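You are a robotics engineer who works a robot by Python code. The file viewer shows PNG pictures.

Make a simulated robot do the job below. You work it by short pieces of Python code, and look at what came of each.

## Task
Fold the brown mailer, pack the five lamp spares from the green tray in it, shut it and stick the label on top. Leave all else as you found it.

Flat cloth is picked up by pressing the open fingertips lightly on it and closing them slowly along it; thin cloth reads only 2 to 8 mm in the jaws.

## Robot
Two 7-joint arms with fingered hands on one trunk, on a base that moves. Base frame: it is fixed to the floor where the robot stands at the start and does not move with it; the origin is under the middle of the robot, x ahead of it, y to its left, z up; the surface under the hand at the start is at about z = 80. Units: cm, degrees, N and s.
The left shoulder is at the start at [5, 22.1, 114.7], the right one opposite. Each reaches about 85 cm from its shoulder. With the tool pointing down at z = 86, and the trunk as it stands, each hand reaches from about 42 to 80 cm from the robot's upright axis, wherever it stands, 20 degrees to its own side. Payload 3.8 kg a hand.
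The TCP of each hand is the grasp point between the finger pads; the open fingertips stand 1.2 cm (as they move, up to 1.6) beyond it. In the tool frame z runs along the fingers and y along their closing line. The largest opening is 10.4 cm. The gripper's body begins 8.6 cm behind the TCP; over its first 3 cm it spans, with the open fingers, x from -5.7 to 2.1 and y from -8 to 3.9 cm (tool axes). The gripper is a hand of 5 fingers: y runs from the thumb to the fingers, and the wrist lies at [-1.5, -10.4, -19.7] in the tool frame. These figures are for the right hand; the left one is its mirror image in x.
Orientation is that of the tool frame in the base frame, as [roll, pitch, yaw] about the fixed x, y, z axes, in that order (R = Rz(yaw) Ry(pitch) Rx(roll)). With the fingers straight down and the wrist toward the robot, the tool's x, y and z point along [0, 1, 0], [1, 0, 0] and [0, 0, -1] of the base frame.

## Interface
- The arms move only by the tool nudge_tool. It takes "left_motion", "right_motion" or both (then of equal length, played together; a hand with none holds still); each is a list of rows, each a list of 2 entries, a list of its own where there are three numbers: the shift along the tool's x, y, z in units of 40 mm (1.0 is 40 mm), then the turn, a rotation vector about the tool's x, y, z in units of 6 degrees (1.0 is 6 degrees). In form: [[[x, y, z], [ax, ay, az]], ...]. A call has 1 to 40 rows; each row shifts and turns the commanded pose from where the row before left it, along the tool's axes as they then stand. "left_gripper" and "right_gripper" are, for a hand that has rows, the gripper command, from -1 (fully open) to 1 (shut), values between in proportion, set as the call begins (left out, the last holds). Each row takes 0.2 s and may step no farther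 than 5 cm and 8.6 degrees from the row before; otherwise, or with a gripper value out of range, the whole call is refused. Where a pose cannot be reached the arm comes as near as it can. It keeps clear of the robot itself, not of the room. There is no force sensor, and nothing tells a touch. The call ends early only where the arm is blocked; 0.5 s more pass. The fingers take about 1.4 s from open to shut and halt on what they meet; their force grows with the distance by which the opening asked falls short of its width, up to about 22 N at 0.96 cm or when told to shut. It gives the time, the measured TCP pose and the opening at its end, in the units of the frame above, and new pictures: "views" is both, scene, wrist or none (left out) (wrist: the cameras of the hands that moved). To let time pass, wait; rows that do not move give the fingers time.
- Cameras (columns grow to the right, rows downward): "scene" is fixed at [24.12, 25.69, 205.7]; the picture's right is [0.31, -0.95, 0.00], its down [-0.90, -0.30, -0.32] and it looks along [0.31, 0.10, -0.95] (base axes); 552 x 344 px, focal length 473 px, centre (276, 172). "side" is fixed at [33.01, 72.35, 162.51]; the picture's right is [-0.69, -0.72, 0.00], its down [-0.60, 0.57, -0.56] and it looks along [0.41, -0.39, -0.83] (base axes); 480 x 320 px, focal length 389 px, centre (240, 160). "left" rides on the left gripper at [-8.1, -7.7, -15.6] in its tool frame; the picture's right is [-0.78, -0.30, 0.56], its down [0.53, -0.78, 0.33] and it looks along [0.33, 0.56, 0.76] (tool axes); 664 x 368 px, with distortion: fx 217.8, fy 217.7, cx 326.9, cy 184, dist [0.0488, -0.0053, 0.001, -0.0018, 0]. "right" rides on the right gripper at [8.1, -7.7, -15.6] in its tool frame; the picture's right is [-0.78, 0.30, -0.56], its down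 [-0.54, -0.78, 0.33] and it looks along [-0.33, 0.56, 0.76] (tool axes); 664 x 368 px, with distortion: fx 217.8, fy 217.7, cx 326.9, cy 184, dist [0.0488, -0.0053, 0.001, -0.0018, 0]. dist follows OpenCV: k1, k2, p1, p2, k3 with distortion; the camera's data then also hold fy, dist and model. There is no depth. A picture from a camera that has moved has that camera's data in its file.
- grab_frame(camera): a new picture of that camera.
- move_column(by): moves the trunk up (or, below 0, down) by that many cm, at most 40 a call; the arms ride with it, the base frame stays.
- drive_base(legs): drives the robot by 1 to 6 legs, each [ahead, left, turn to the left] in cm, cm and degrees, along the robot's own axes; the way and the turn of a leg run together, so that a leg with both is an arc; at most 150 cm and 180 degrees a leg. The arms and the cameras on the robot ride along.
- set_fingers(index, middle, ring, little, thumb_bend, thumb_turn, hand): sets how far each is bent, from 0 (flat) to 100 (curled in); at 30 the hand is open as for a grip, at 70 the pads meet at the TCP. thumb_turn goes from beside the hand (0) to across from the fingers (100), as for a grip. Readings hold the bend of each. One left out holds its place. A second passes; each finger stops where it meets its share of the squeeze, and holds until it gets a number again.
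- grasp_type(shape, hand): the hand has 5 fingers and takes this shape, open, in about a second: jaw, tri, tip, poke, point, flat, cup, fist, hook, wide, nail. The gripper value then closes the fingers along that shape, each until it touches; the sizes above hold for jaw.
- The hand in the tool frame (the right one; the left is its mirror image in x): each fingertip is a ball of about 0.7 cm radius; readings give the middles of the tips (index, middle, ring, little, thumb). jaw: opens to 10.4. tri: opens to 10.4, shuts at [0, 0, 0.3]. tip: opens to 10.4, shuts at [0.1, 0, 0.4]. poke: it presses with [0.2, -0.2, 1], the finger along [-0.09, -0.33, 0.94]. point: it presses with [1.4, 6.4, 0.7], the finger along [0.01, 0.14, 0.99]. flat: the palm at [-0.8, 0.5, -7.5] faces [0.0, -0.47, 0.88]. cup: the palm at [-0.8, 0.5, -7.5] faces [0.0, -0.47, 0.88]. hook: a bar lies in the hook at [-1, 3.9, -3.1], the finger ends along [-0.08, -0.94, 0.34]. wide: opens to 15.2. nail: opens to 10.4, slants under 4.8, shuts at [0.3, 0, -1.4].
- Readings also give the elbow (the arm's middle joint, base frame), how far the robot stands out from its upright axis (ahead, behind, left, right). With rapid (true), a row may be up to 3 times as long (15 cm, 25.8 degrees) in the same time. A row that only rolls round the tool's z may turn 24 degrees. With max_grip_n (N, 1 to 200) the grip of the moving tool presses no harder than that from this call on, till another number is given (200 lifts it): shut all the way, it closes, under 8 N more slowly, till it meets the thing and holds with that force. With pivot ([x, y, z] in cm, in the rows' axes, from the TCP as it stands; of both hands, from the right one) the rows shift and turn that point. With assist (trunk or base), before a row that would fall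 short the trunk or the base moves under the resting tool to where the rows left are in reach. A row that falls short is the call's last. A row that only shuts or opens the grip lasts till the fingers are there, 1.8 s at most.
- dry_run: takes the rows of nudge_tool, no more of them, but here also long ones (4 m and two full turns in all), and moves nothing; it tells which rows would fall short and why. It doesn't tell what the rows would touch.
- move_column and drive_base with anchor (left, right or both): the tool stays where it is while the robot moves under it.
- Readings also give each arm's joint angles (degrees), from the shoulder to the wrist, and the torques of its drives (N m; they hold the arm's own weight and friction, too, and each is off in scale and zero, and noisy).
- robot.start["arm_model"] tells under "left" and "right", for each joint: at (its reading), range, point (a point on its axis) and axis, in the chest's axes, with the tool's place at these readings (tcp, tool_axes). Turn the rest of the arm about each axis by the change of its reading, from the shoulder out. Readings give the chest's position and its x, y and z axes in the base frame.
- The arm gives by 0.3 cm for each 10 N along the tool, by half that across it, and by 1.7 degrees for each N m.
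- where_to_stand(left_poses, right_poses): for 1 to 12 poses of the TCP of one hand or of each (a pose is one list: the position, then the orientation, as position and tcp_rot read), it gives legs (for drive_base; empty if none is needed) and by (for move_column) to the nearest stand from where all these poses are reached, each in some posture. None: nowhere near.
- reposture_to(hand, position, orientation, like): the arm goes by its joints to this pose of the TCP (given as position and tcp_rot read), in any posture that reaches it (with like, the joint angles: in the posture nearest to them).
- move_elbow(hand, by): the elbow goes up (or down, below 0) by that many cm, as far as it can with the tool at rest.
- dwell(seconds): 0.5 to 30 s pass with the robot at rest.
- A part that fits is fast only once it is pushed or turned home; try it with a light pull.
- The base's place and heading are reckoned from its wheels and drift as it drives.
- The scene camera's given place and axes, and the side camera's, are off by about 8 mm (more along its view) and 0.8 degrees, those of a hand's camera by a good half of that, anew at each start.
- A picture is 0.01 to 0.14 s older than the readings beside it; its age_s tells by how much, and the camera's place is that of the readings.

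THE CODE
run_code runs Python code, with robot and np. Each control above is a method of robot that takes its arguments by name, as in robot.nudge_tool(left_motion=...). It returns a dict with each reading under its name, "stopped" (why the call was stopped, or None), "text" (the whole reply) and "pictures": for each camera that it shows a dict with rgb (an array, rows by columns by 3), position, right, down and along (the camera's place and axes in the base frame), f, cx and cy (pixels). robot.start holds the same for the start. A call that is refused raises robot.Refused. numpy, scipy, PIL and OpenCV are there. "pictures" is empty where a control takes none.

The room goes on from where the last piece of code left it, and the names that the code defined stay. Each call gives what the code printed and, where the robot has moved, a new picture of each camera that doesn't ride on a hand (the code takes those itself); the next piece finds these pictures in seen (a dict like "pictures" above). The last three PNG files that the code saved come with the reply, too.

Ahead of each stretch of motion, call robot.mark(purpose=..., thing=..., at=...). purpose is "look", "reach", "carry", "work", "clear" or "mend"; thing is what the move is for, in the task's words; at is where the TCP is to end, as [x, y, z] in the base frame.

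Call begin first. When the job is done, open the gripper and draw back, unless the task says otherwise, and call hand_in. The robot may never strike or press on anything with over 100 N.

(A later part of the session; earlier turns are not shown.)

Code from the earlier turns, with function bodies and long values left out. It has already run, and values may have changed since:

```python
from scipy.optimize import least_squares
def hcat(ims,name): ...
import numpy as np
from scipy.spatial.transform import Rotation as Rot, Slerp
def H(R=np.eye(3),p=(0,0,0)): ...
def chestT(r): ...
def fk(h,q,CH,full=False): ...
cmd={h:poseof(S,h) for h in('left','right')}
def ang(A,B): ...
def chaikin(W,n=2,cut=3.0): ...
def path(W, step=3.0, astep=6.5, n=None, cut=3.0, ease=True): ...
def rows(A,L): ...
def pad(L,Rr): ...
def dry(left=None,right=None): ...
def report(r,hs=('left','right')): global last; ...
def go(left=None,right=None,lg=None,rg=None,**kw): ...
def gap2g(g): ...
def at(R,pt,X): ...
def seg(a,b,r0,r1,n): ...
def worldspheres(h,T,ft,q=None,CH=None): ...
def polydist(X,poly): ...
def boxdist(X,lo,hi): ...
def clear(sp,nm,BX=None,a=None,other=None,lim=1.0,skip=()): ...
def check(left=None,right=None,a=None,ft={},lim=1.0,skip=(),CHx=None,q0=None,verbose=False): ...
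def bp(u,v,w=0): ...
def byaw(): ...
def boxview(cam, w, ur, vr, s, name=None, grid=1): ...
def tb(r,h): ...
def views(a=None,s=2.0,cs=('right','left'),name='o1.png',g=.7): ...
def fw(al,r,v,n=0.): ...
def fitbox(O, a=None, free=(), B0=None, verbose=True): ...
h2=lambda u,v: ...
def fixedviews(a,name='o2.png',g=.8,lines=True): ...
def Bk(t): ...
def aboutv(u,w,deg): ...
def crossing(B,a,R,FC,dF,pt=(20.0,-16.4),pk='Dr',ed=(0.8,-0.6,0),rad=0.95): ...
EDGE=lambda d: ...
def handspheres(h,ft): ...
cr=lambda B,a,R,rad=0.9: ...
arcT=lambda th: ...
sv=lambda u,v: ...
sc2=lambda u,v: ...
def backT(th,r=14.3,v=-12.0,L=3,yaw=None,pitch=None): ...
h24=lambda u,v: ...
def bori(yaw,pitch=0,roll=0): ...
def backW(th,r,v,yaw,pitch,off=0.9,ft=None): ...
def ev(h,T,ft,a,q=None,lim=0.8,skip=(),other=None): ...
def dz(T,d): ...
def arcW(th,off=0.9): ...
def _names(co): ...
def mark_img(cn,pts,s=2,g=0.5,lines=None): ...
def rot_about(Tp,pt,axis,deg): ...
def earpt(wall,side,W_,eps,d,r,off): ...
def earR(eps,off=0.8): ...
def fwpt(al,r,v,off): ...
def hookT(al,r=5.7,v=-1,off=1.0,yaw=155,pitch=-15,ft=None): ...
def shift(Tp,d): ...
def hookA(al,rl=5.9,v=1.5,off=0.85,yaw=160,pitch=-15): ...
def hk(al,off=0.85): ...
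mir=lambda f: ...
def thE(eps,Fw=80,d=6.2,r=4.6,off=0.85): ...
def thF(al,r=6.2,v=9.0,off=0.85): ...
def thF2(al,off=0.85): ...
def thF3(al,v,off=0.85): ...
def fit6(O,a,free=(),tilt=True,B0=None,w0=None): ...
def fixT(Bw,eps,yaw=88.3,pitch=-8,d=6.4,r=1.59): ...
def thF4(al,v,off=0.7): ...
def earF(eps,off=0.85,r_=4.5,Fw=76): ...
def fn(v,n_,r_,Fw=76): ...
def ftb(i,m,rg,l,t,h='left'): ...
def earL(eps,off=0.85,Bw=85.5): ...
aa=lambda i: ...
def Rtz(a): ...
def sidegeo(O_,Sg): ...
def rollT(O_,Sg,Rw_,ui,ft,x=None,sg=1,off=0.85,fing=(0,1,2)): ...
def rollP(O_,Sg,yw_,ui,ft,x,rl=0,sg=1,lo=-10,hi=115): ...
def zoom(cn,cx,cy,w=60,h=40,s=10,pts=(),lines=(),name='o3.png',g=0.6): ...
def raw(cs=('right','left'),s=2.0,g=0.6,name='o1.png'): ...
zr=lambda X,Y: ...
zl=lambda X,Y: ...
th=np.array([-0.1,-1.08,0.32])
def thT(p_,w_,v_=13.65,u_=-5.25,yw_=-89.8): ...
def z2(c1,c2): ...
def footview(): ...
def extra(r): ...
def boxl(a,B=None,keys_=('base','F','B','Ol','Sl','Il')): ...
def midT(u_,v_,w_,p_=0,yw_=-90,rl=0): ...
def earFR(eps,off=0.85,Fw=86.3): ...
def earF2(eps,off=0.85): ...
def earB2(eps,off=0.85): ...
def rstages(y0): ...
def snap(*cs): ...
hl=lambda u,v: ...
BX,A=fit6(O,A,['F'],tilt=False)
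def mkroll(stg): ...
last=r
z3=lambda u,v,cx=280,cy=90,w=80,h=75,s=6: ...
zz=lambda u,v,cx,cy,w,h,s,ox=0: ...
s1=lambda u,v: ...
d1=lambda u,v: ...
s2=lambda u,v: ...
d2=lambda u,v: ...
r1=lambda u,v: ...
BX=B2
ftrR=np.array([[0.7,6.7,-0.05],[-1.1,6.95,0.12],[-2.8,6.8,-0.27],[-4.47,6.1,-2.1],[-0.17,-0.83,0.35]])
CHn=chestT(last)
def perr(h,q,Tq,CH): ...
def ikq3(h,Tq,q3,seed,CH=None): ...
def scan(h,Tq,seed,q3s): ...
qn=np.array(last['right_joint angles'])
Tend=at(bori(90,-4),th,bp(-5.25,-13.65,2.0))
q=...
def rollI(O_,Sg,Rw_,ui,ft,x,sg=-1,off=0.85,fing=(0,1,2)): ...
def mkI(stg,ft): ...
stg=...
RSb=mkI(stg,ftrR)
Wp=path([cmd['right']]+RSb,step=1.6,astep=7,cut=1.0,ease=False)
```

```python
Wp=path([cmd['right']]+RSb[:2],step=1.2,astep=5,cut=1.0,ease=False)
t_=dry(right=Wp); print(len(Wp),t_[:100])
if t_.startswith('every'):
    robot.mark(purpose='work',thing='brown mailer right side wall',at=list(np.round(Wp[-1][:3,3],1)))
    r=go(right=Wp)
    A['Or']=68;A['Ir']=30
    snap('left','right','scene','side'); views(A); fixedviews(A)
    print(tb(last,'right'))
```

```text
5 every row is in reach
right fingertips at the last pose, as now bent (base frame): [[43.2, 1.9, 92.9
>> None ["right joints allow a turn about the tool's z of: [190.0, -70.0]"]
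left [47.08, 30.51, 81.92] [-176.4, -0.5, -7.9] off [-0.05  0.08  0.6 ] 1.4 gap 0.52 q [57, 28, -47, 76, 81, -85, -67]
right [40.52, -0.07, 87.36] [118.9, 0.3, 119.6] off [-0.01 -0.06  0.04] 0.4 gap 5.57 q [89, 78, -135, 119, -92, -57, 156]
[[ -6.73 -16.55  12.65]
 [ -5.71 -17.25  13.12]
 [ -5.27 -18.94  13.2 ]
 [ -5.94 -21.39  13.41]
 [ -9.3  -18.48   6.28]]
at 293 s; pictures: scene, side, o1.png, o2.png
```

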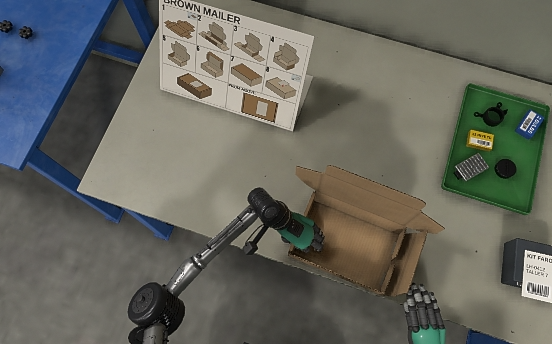

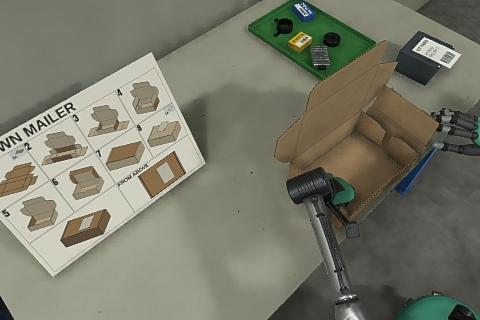

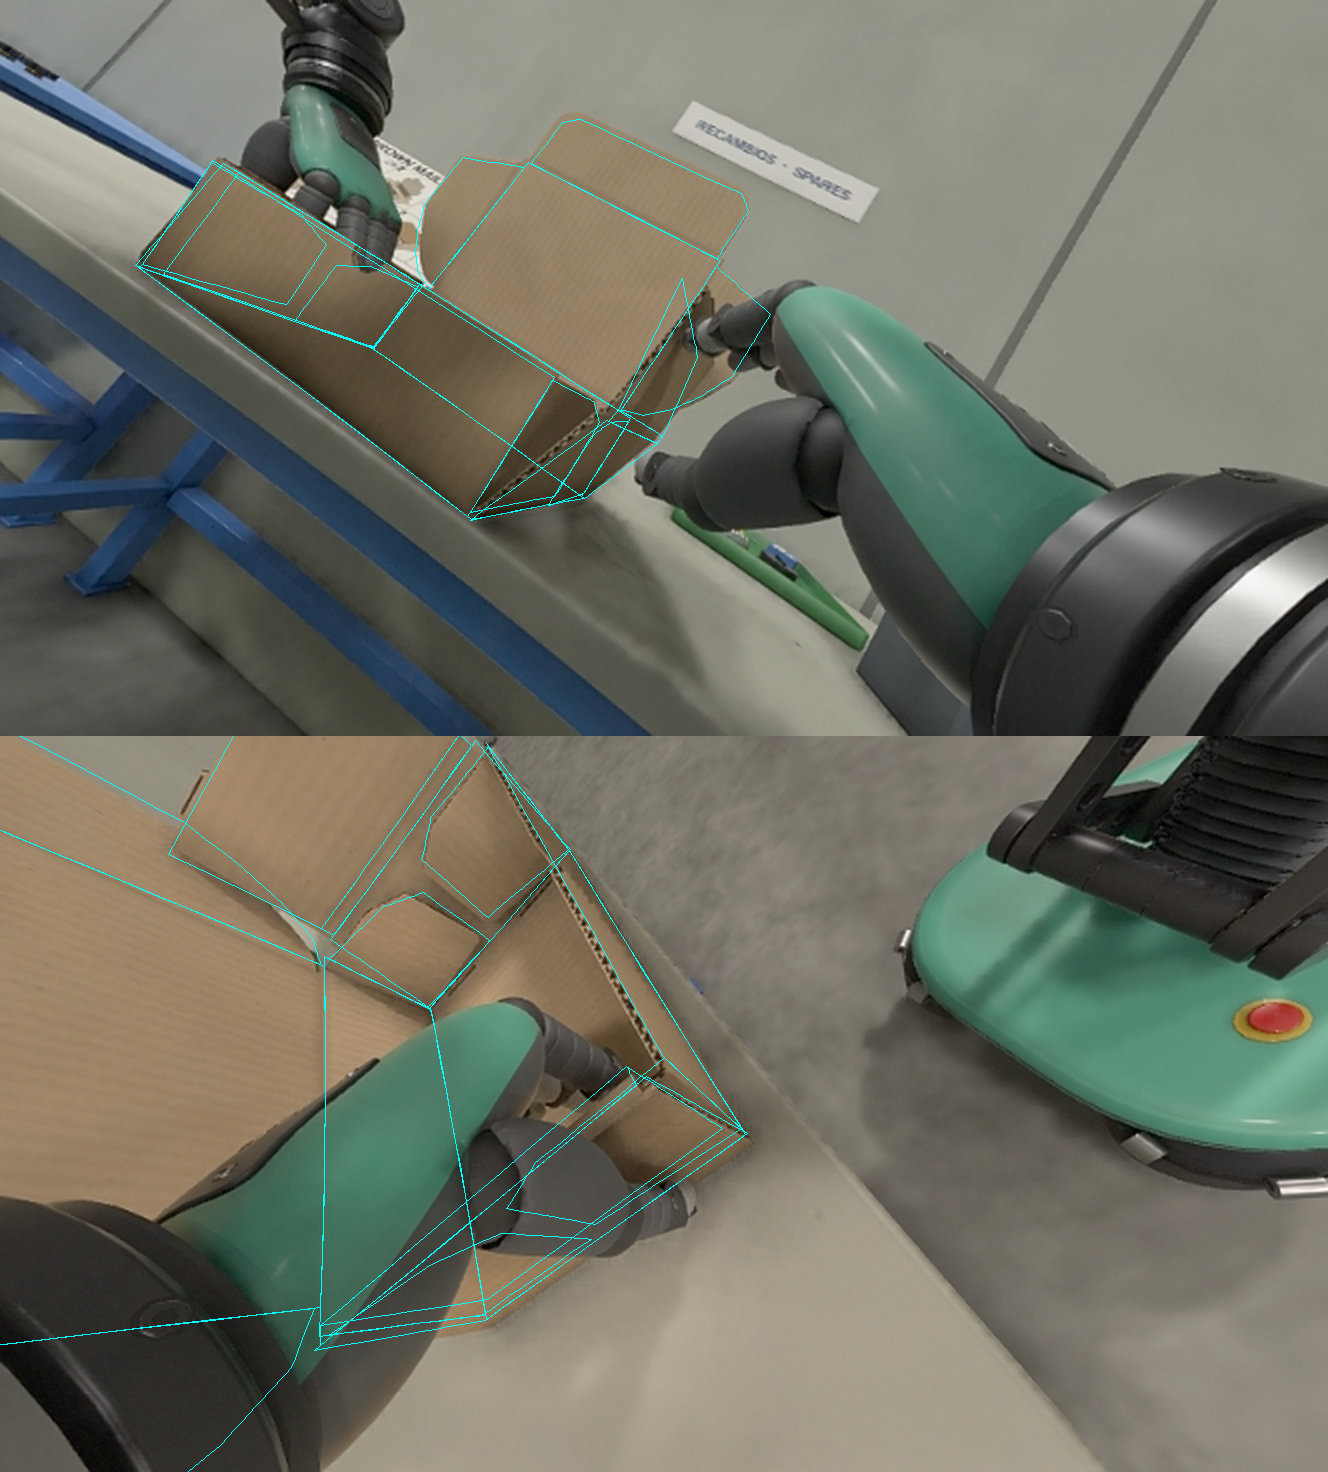

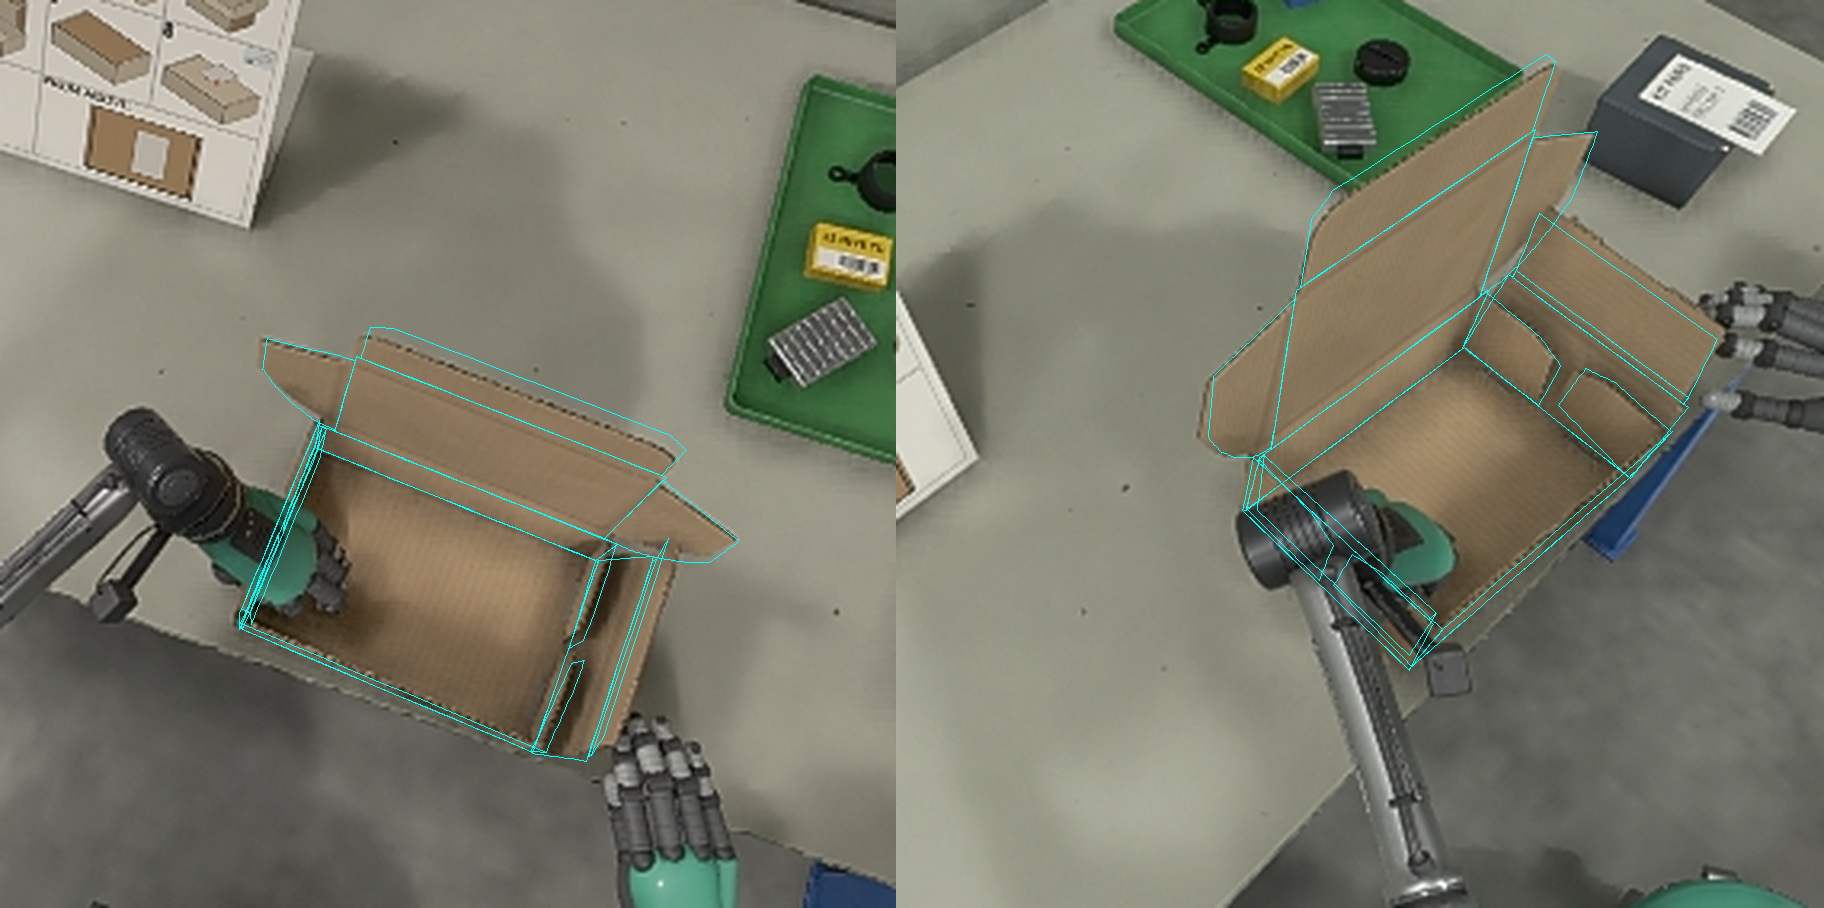

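```python
O=[('scene',sc2(679,544),'Ir',7.8,-28.05),('side',sv(1549,207),'Ir',7.8,-28.05),('side',sv(1725,330),'Ir',-7.8,-28.05),
   ('left',hl(753,1141),'Ol',-8.55,12.78),('right',h2(709,290),'Ir',-7.8,-28.05),('right',h2(471,517),'Or',-8.55,-12.78),('right',h2(140,262),'Ol',-8.55,12.78),
   ('left',hl(173,849),'Ir',7.8,-28.05),('right',h2(603,425),'Or',-8.55,-20.33)]
B2,a2=fit6(O,A,['Or','Ir'],tilt=False)
print(last['right_fingertips'],last['right_bend'])
I1=zoom('left',125,70,60,50,7,name=None); I2=zoom('right',325,185,55,50,7,name=None); hcat([I1,I2],'o3.png')
I1=zoom('scene',410,245,35,35,11,name=None); I2=zoom('side',385,100,35,35,11,name=None); hcat([I1,I2],'o2.png')
```

```text
fit [51.36 17.6  -4.2   0.    0.    0.   70.09 15.66] ['Or', 'Ir']
 res [[0.2, -0.0], [-0.1, -0.0], [-0.0, 0.0], [-0.3, -0.1], [-0.4, 0.2], [-0.0, 0.1], [-0.2, 0.4], [0.2, 0.0], [-0.0, -0.5]]
[[-0.03, 6.32, 0.08], [-1.18, 6.94, 0.26], [-2.82, 6.73, -0.28], [-4.49, 5.97, -2.06], [-0.17, -0.81, 0.35]] [27.0, 24.0, 24.0, 25.0, 72.0, 100.0]
at 293 s; pictures: o3.png, o2.png
```

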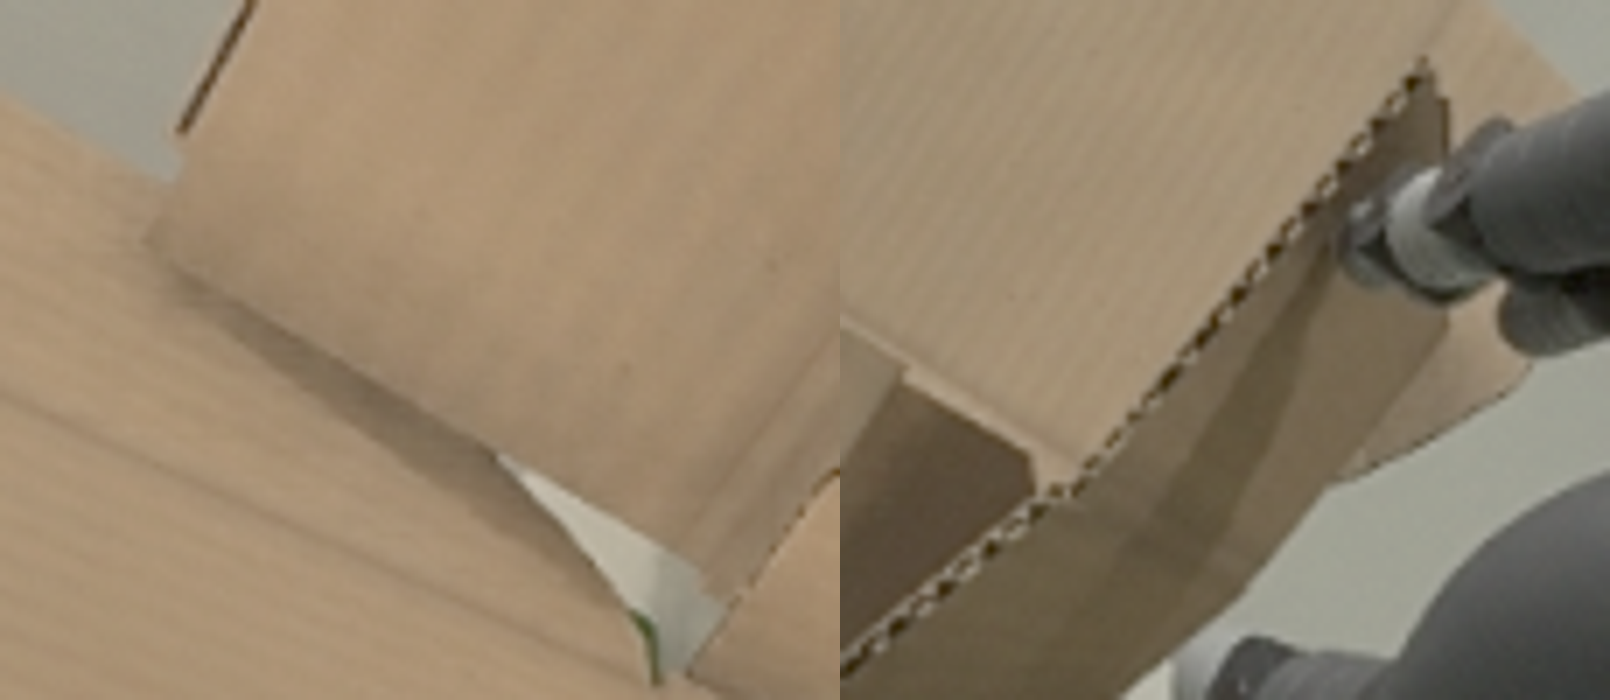

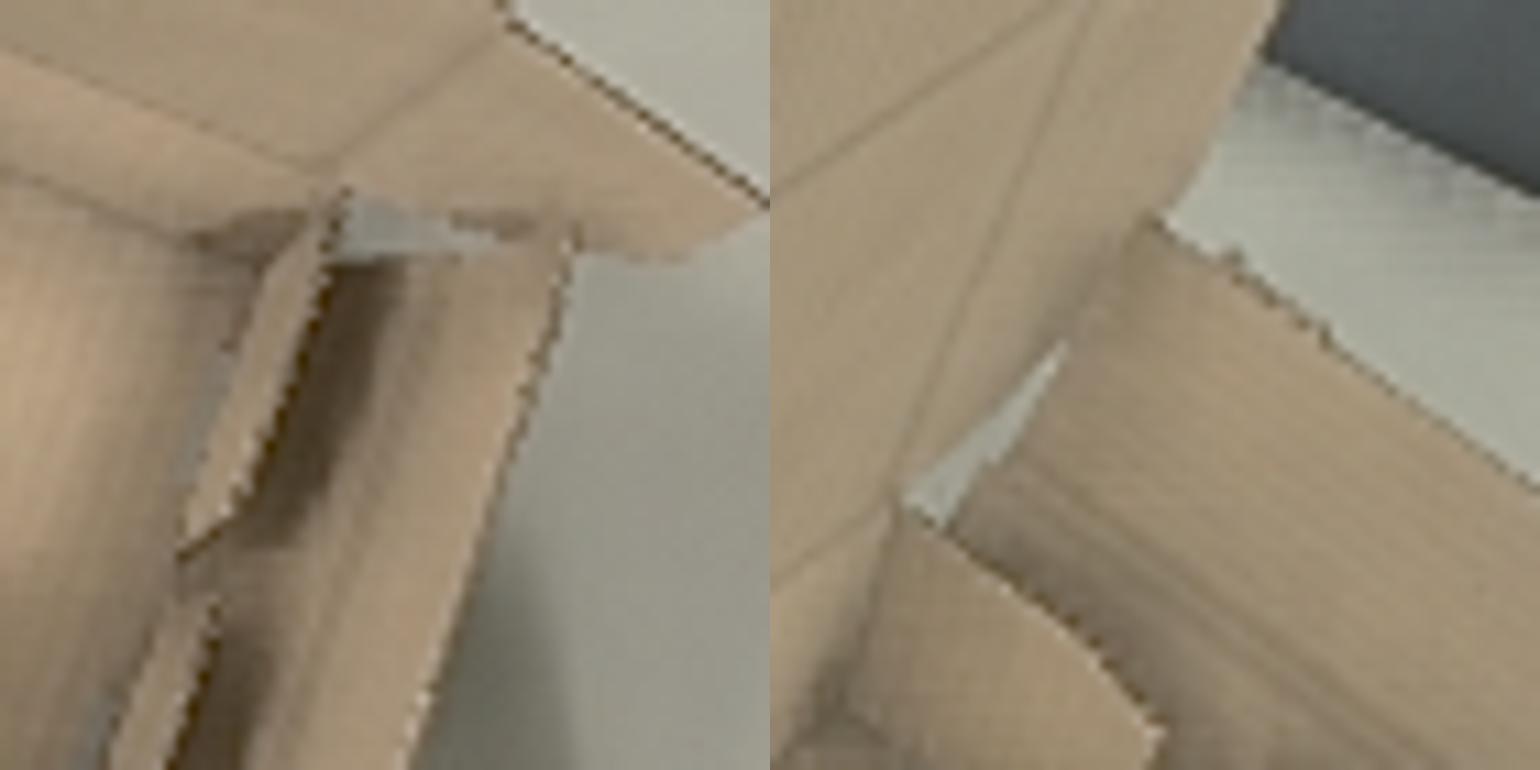

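```python
BX=B2; A.update(a2); A['B']=87.5; A['L']=2.5; A['Dr']=6.5; A['F']=86
stg=[(78,32,30,53,-7.0,5.0),(84,48,28,44,-6.9,5.0),(88,65,27,34,-6.8,5.0),(89,79,29,23,-6.7,5.0),(89,90,34,12,-6.5,5.0),(89,92,46,6,-6.35,5.0),(89,92,62,4,-6.2,5.0),(89,93,77,7,-6.0,5.05),(89,95,90,12,-5.9,5.1)]
RSb=mkI(stg,ftrR)
Wall=path([cmd['right']]+RSb,step=1.6,astep=7,cut=1.0,ease=False)
t_=dry(right=Wall); print(len(Wall),t_[:200])
Wp=path([cmd['right']]+RSb[:5],step=1.5,astep=6,cut=1.0,ease=False)
if t_.startswith('every') and dry(right=Wp).startswith('every'):
    robot.mark(purpose='work',thing='brown mailer right side wall',at=list(np.round(Wp[-1][:3,3],1)))
    r=go(right=Wp)
    A['Or']=89;A['Ir']=90
    snap('left','right','scene','side'); views(A); fixedviews(A)
    print(tb(last,'right'))
```

```text
78 32 30 53 k0 x 5.0 dn [0.  1.4 3. ]| idx [13.4 13.1] th u-10.2 [16.2  6.9]
  e0.0 [89, 79, -131, 129, -74, -50, 139] Ir/index_tip 0.1; Ir/index 0.6
84 48 28 44 k0 x 5.0 dn [0.  1.1 2.5]| idx [10.6 12.5] th u-11.0 [13.8  7. ]
  e0.0 [90, 77, -127, 135, -51, -46, 121] Ir/index_tip 0.1; Ir/index 0.7
88 65 27 34 k0 x 5.0 dn [0.  0.7 1.6]| idx [ 8.6 11.2] th u-11.8 [12.1  6.7]
  e0.0 [94, 74, -124, 138, -27, -46, 104] Ir/index_tip 0.1; Ir/middle_tip 0.7; Ir/index 0.8
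89 79 29 23 k0 x 5.0 dn [0.  0.2 0.9]| idx [ 7.7 10. ] th u-12.2 [11.8  6.7]
  e0.0 [102, 72, -124, 138, 0, -43, 88] Ir/index_tip 0.1; Ir/middle_tip 0.3; Ir/index 0.9; Ir/ring_tip 0.9
89 90 34 12 k1 x 3.7 dn [ 0.  -0.1  0.3]| idx [7.4 9.1] th u-12.1 [12.2  7.2]
  e0.0 [113, 69, -126, 134, 30, -38, 67] Ir/middle_tip 0.1; Ir/index_tip 0.2; Ir/ring_tip 0.4
89 92 46 6 k1 x 3.9 dn [ 0.  -0.2  0.2]| idx [7.4 9. ] th u-10.9 [13.3  7.8]
  e0.0 [124, 66, -133, 127, 63, -29, 34] Ir/middle_tip 0.1; Ir/index_tip 0.2; Ir/ring_tip 0.4
89 92 62 4 k1 x 4.4 dn [ 0.  -0.2  0.2]| idx [7.4 9. ] th u-8.9 [14.4  8.1]
  e0.0 [123, 63, -132, 116, 104, -28, -17] Ir/middle_tip 0.1; Ir/index_tip 0.2; Ir/ring_tip 0.4; Or/thumb_tip 0.8; Sr/thumb_tip 1.0
89 93 77 7 k1 x 4.9 dn [ 0.  -0.1  0.2]| idx [7.3 8.9] th u-6.8 [14.7  7.6]
  e0.0 [109, 62, -118, 104, 127, -38, -54] Ir/middle_tip 0.1; Ir/index_tip 0.2; Ir/ring_tip 0.4
89 95 90 12 k1 x 5.4 dn [ 0.  -0.1  0.2]| idx [7.2 8.7] th u-5.0 [14.5  6.7]
  e0.0 [98, 57, -107, 90, 141, -50, -77] Ir/middle_tip 0.1; Ir/index_tip 0.2; Ir/ring_tip 0.4; Or/thumb_tip 0.8; Fr/thumb_tip 0.8; Ir/index 1.0
17 every row is in reach
right fingertips at the last pose, as now bent (base frame): [[45.7, 10.5, 88.5], [47.0, 11.0, 88.5], [48.6, 10.7, 89.0], [50.2, 9.4, 90.6], [45.4, 3.6, 86.9]]
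>> None ["right joints allow a turn about the tool's z of: [120.0, -20.0]"]
left [47.03, 30.54, 81.91] [-176.3, -0.4, -8.3] off [-0.1   0.11  0.59] 1.3 gap 0.52 q [58, 28, -47, 77, 81, -86, -67]
right [39.08, 6.89, 87.97] [168.1, 0.2, 119.8] off [0.07 0.06 0.1 ] 0.2 gap 5.62 q [112, 70, -124, 135, 32, -39, 65]
[[ -6.39  -8.02   9.12]
 [ -5.15  -8.66   8.96]
 [ -4.48 -10.27   9.44]
 [ -4.47 -12.27  11.03]
 [-11.97 -12.13   7.26]]
at 295 s; pictures: scene, side, o1.png, o2.png
```

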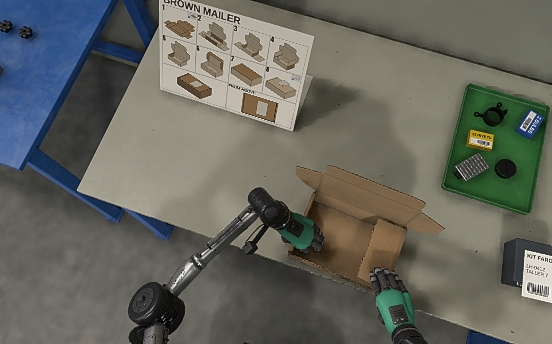

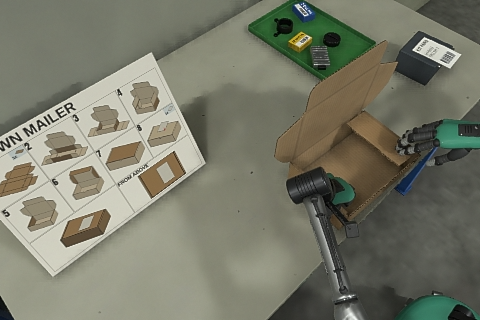

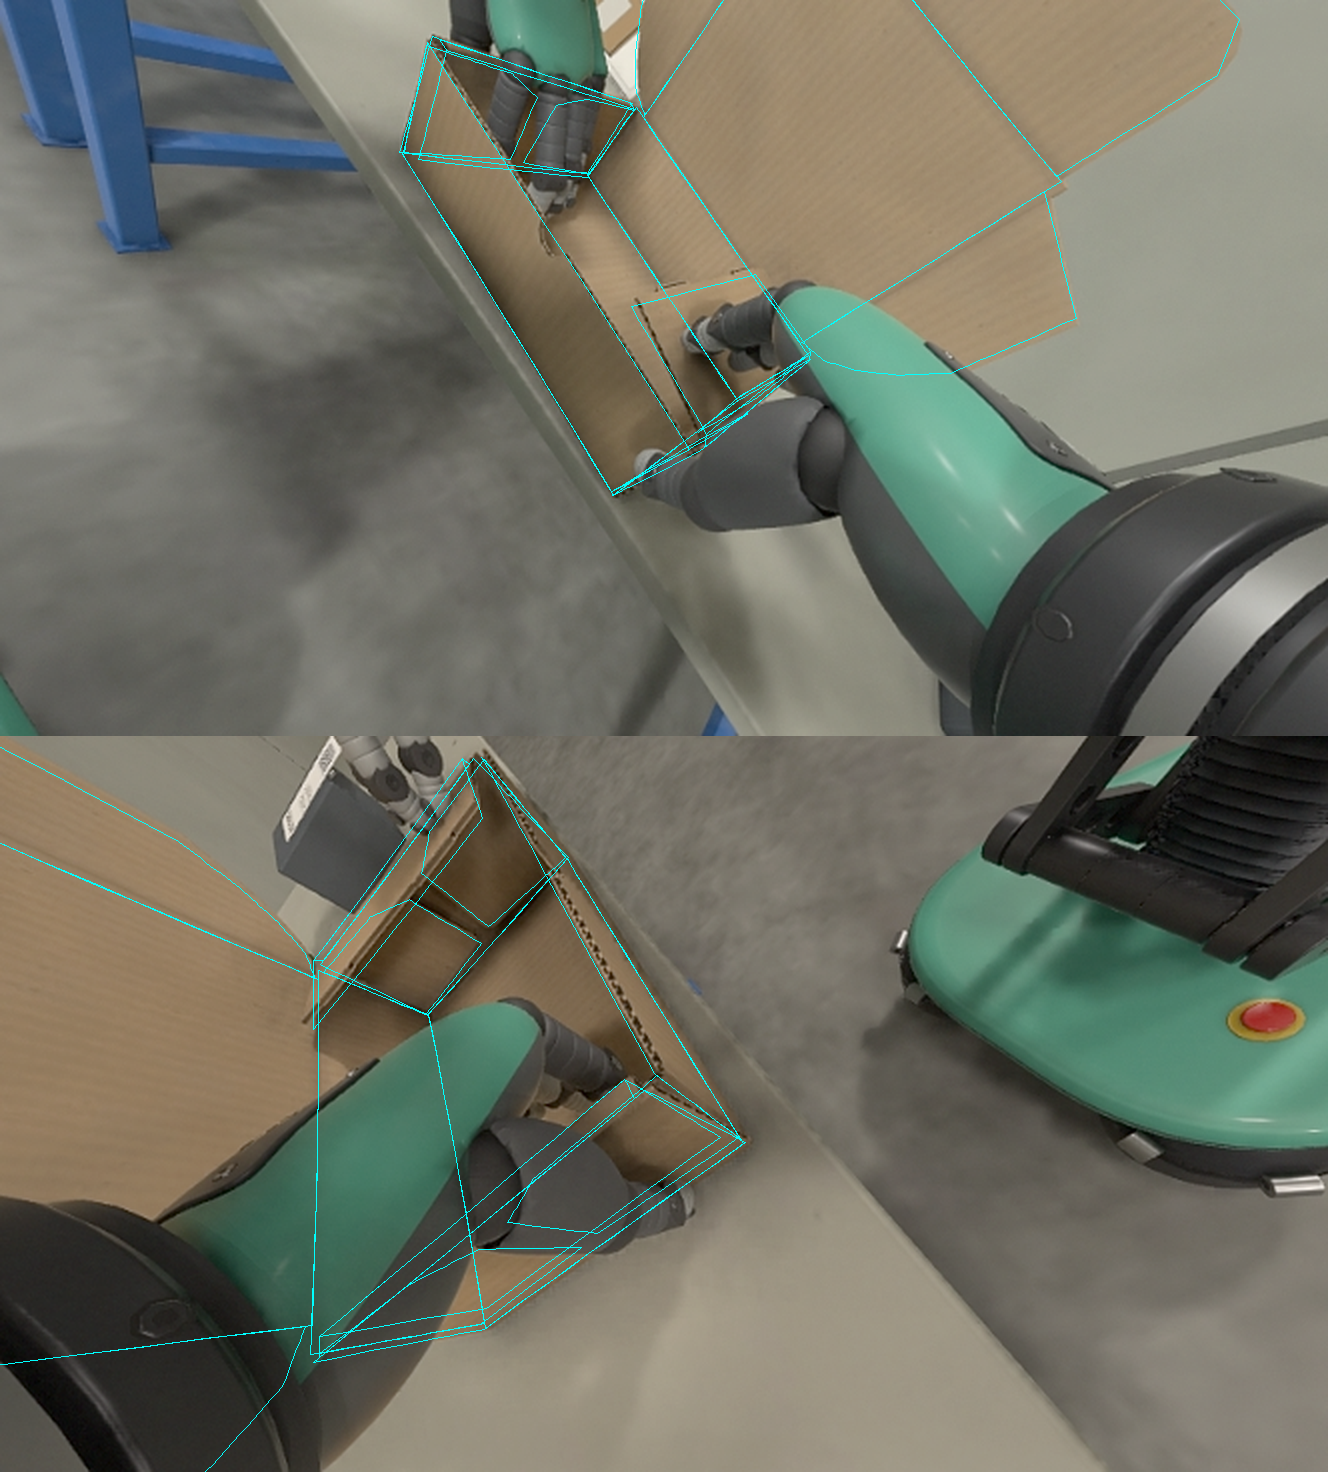

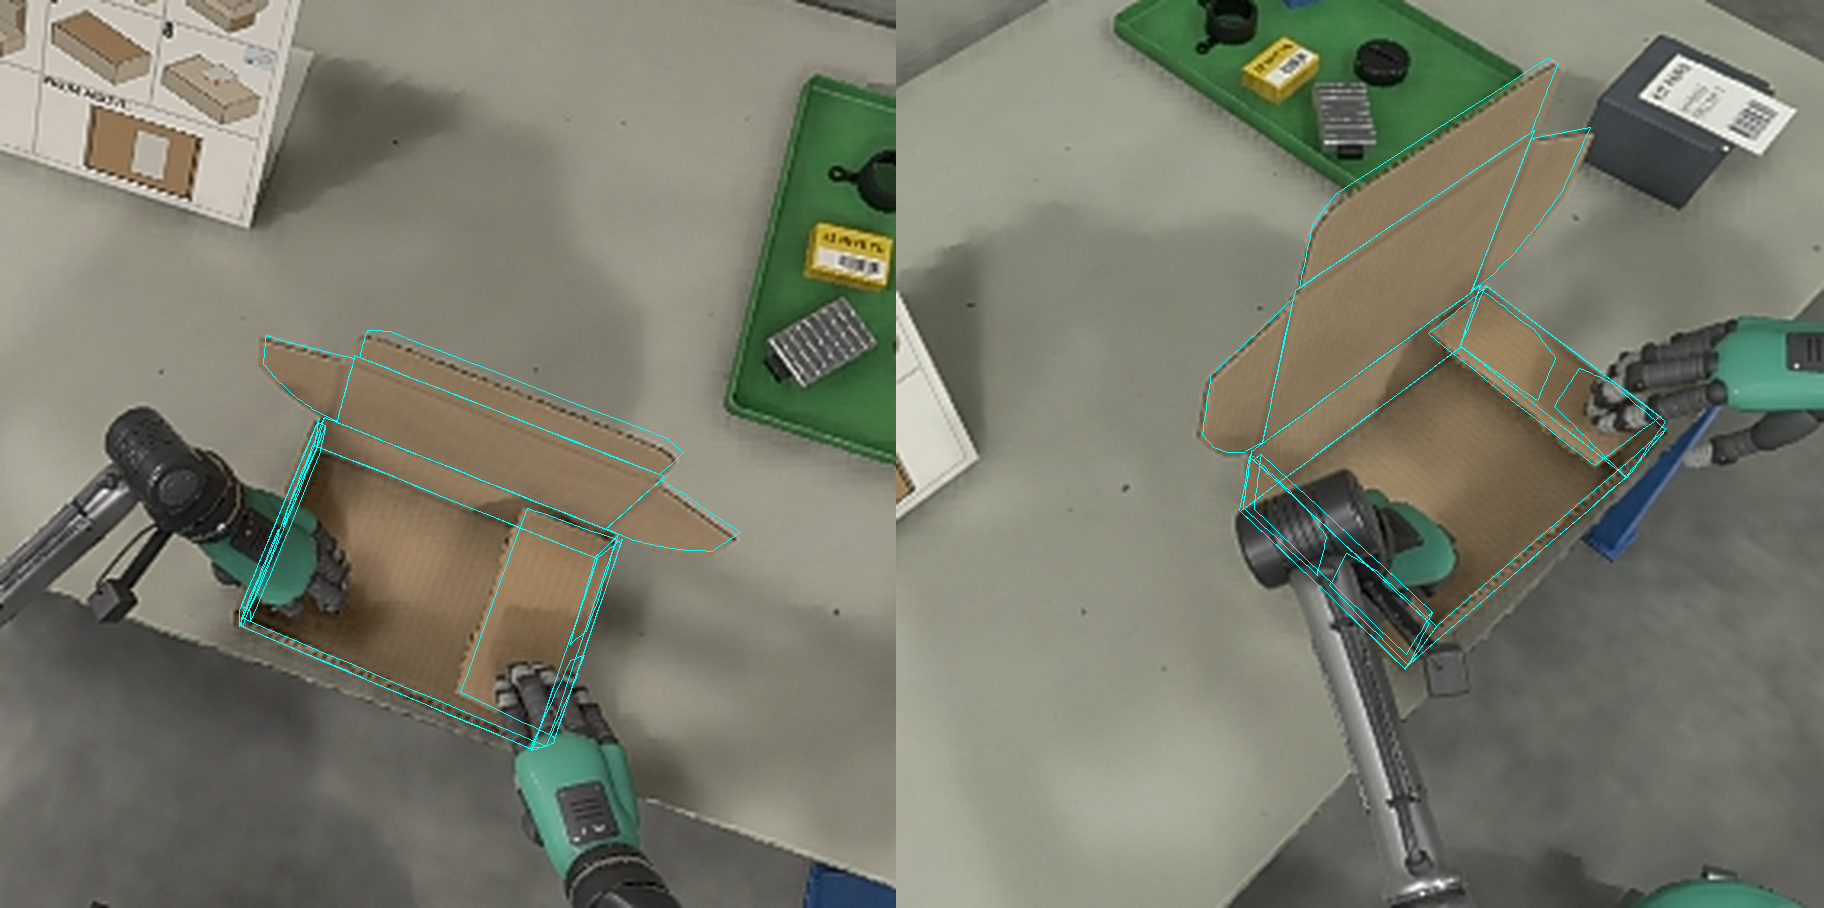

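```python
def ftR(b,tb_=72):
    f_=ftb(b,b,b,b,tb_,'right'); f_[4]=[-0.17,-0.83,0.35]; f_[0,0]=0.68; f_[1,0]=-1.1; f_[2,0]=-2.8; return f_
for b in (24,32,38,44,50,58):
    for Sg in (100,110,120,130,140,150,160,166):
        try:
            Tq,info=rollP(89.5,Sg,90,-5.8,ftR(b),5.1,sg=-1,lo=-25,hi=60)
            print(b,Sg,info)
        except Exception as e: pass
```

```text
24 100 p26 k1 x 5.1 | thumb r 4.2 off 0.9 u -4.9 | idx [7.1 8.1] th [13.7  4.2]
24 110 p27 k1 x 5.2 | thumb r 3.2 off 0.9 u -4.9 | idx [7.1 7.1] th [13.7  3.1]
24 120 p30 k1 x 5.2 | thumb r 1.9 off 0.8 u -4.9 | idx [7.3 6.2] th [13.6  1.9]
24 130 p34 k1 x 5.2 | thumb r 0.5 off 0.9 u -4.9 | idx [7.7 5.3] th [13.6  0.5]
24 140 p40 k1 x 5.2 | thumb r -0.9 off 0.8 u -4.9 | idx [8.2 4.5] th [13.6 -0.9]
24 150 p46 k0 x 5.1 | thumb r -2.2 off 0.8 u -4.9 | idx [8.8 3.8] th [13.6 -2.2]
24 160 p53 k2 x 4.8 | thumb r -3.2 off 0.8 u -4.9 | idx [9.5 3.2] th [13.6 -3.2]
24 166 p56 k2 x 4.8 | thumb r -3.7 off 0.8 u -4.9 | idx [9.9 3. ] th [13.6 -3.7]
32 140 p32 k1 x 5.2 | thumb r 1.1 off 0.9 u -4.9 | idx [8.2 4.5] th [13.6  1.1]
32 150 p41 k0 x 5.1 | thumb r -0.5 off 0.8 u -4.9 | idx [8.8 3.8] th [13.6 -0.5]
32 160 p50 k2 x 4.8 | thumb r -1.7 off 0.8 u -4.9 | idx [9.5 3.2] th [13.6 -1.7]
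32 166 p55 k2 x 4.8 | thumb r -2.3 off 0.8 u -4.9 | idx [9.9 3. ] th [13.6 -2.3]
38 150 p31 k0 x 5.1 | thumb r 1.1 off 0.8 u -4.9 | idx [8.8 3.8] th [13.6  1.1]
38 160 p43 k2 x 4.8 | thumb r -0.5 off 0.8 u -4.9 | idx [9.5 3.2] th [13.6 -0.5]
38 166 p50 k2 x 4.8 | thumb r -1.2 off 0.9 u -4.9 | idx [9.9 2.9] th [13.6 -1.2]
44 160 p34 k0 x 5.1 | thumb r 0.5 off 0.8 u -4.9 | idx [9.5 3.2] th [13.6  0.5]
44 166 p43 k2 x 4.8 | thumb r -0.3 off 0.8 u -4.9 | idx [10.   2.9] th [13.6 -0.3]
at 295 s; pictures: none, as the robot has not moved
```

```python
stg=[(89,92,46,6,-6.3,4.9),(89,93,62,5,-6.15,4.9),(89,96,77,9,-6.0,5.0),(89,103,88,15,-5.85,5.1),(89.5,112,90,21,-5.8,5.2)]
RSb=mkI(stg,ftrR)
Wp=path([cmd['right']]+RSb,step=1.6,astep=6.5,cut=1.0,ease=False)
t_=dry(right=Wp); print(len(Wp),t_[:300])
if t_.startswith('every'):
    robot.mark(purpose='work',thing='brown mailer right side wall',at=list(np.round(Wp[-1][:3,3],1)))
    r=go(right=Wp)
    A['Or']=89.5;A['Ir']=112
    snap('left','right','scene','side'); views(A); fixedviews(A)
    print(tb(last,'right'))
```

```text
89 92 46 6 k1 x 3.8 dn [ 0.  -0.2  0.2]| idx [7.5 9. ] th u-10.8 [13.4  7.8]
  e0.0 [121, 68, -130, 127, 64, -30, 32] Ir/middle_tip 0.1; Ir/index_tip 0.2; Ir/ring_tip 0.4
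89 93 62 5 k1 x 4.3 dn [ 0.  -0.2  0.2]| idx [7.4 8.9] th u-8.9 [14.4  7.9]
  e0.0 [121, 65, -129, 116, 103, -29, -18] Ir/middle_tip 0.1; Ir/index_tip 0.2; Ir/ring_tip 0.4; Or/thumb_tip 0.8; Sr/thumb_tip 1.0
89 96 77 9 k1 x 4.9 dn [ 0.  -0.1  0.2]| idx [7.3 8.6] th u-6.8 [14.7  7. ]
  e0.0 [107, 63, -115, 104, 128, -37, -56] Ir/middle_tip 0.1; Ir/index_tip 0.2; Ir/ring_tip 0.4; Or/thumb_tip 1.0
89 103 88 15 k1 x 5.3 dn [ 0.  -0.1  0.2]| idx [7.2 7.8] th u-5.2 [14.4  5.5]
  e0.0 [95, 59, -105, 92, 142, -48, -80] Ir/middle_tip 0.1; Ir/index_tip 0.1; Ir/ring_tip 0.3; Or/thumb_tip 0.7; Fr/thumb_tip 0.7; Ir/index 0.8
89.5 112 90 21 k0 x 5.2 dn [0.  0.  0.2]| idx [7.1 6.9] th u-4.9 [14.   3.8]
  e0.0 [86, 58, -99, 86, 149, -51, -90] Ir/index_tip 0.1; Ir/middle_tip 0.1; Ir/ring_tip 0.3; Fr/thumb_tip 0.3; Or/thumb_tip 0.4; Ir/index 0.6; Ir/middle 0.9
10 every row is in reach
right fingertips at the last pose, as now bent (base frame): [[45.7, 10.6, 86.8], [47.0, 11.3, 86.8], [48.6, 10.8, 87.2], [50.2, 9.3, 88.6], [45.5, 4.1, 84.0]]
>> None ["right joints allow a turn about the tool's z of: [40.0, -120.0]"]
left [47.05, 30.52, 81.9] [-176.3, -0.4, -8.4] off [-0.08  0.09  0.58] 1.3 gap 0.52 q [58, 28, -47, 76, 81, -86, -67]
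right [45.52, 4.8, 84.86] [158.5, 0.0, 175.9] off [0.22 0.1  0.25] 0.5 gap 5.77 q [85, 58, -98, 86, 148, -52, -90]
[[ -4.99  -7.22   7.03]
 [ -3.92  -6.55   7.17]
 [ -2.08  -7.03   7.39]
 [ -0.41  -8.39   8.76]
 [ -4.72 -13.82   4.04]]
at 298 s; pictures: scene, side, o1.png, o2.png
```

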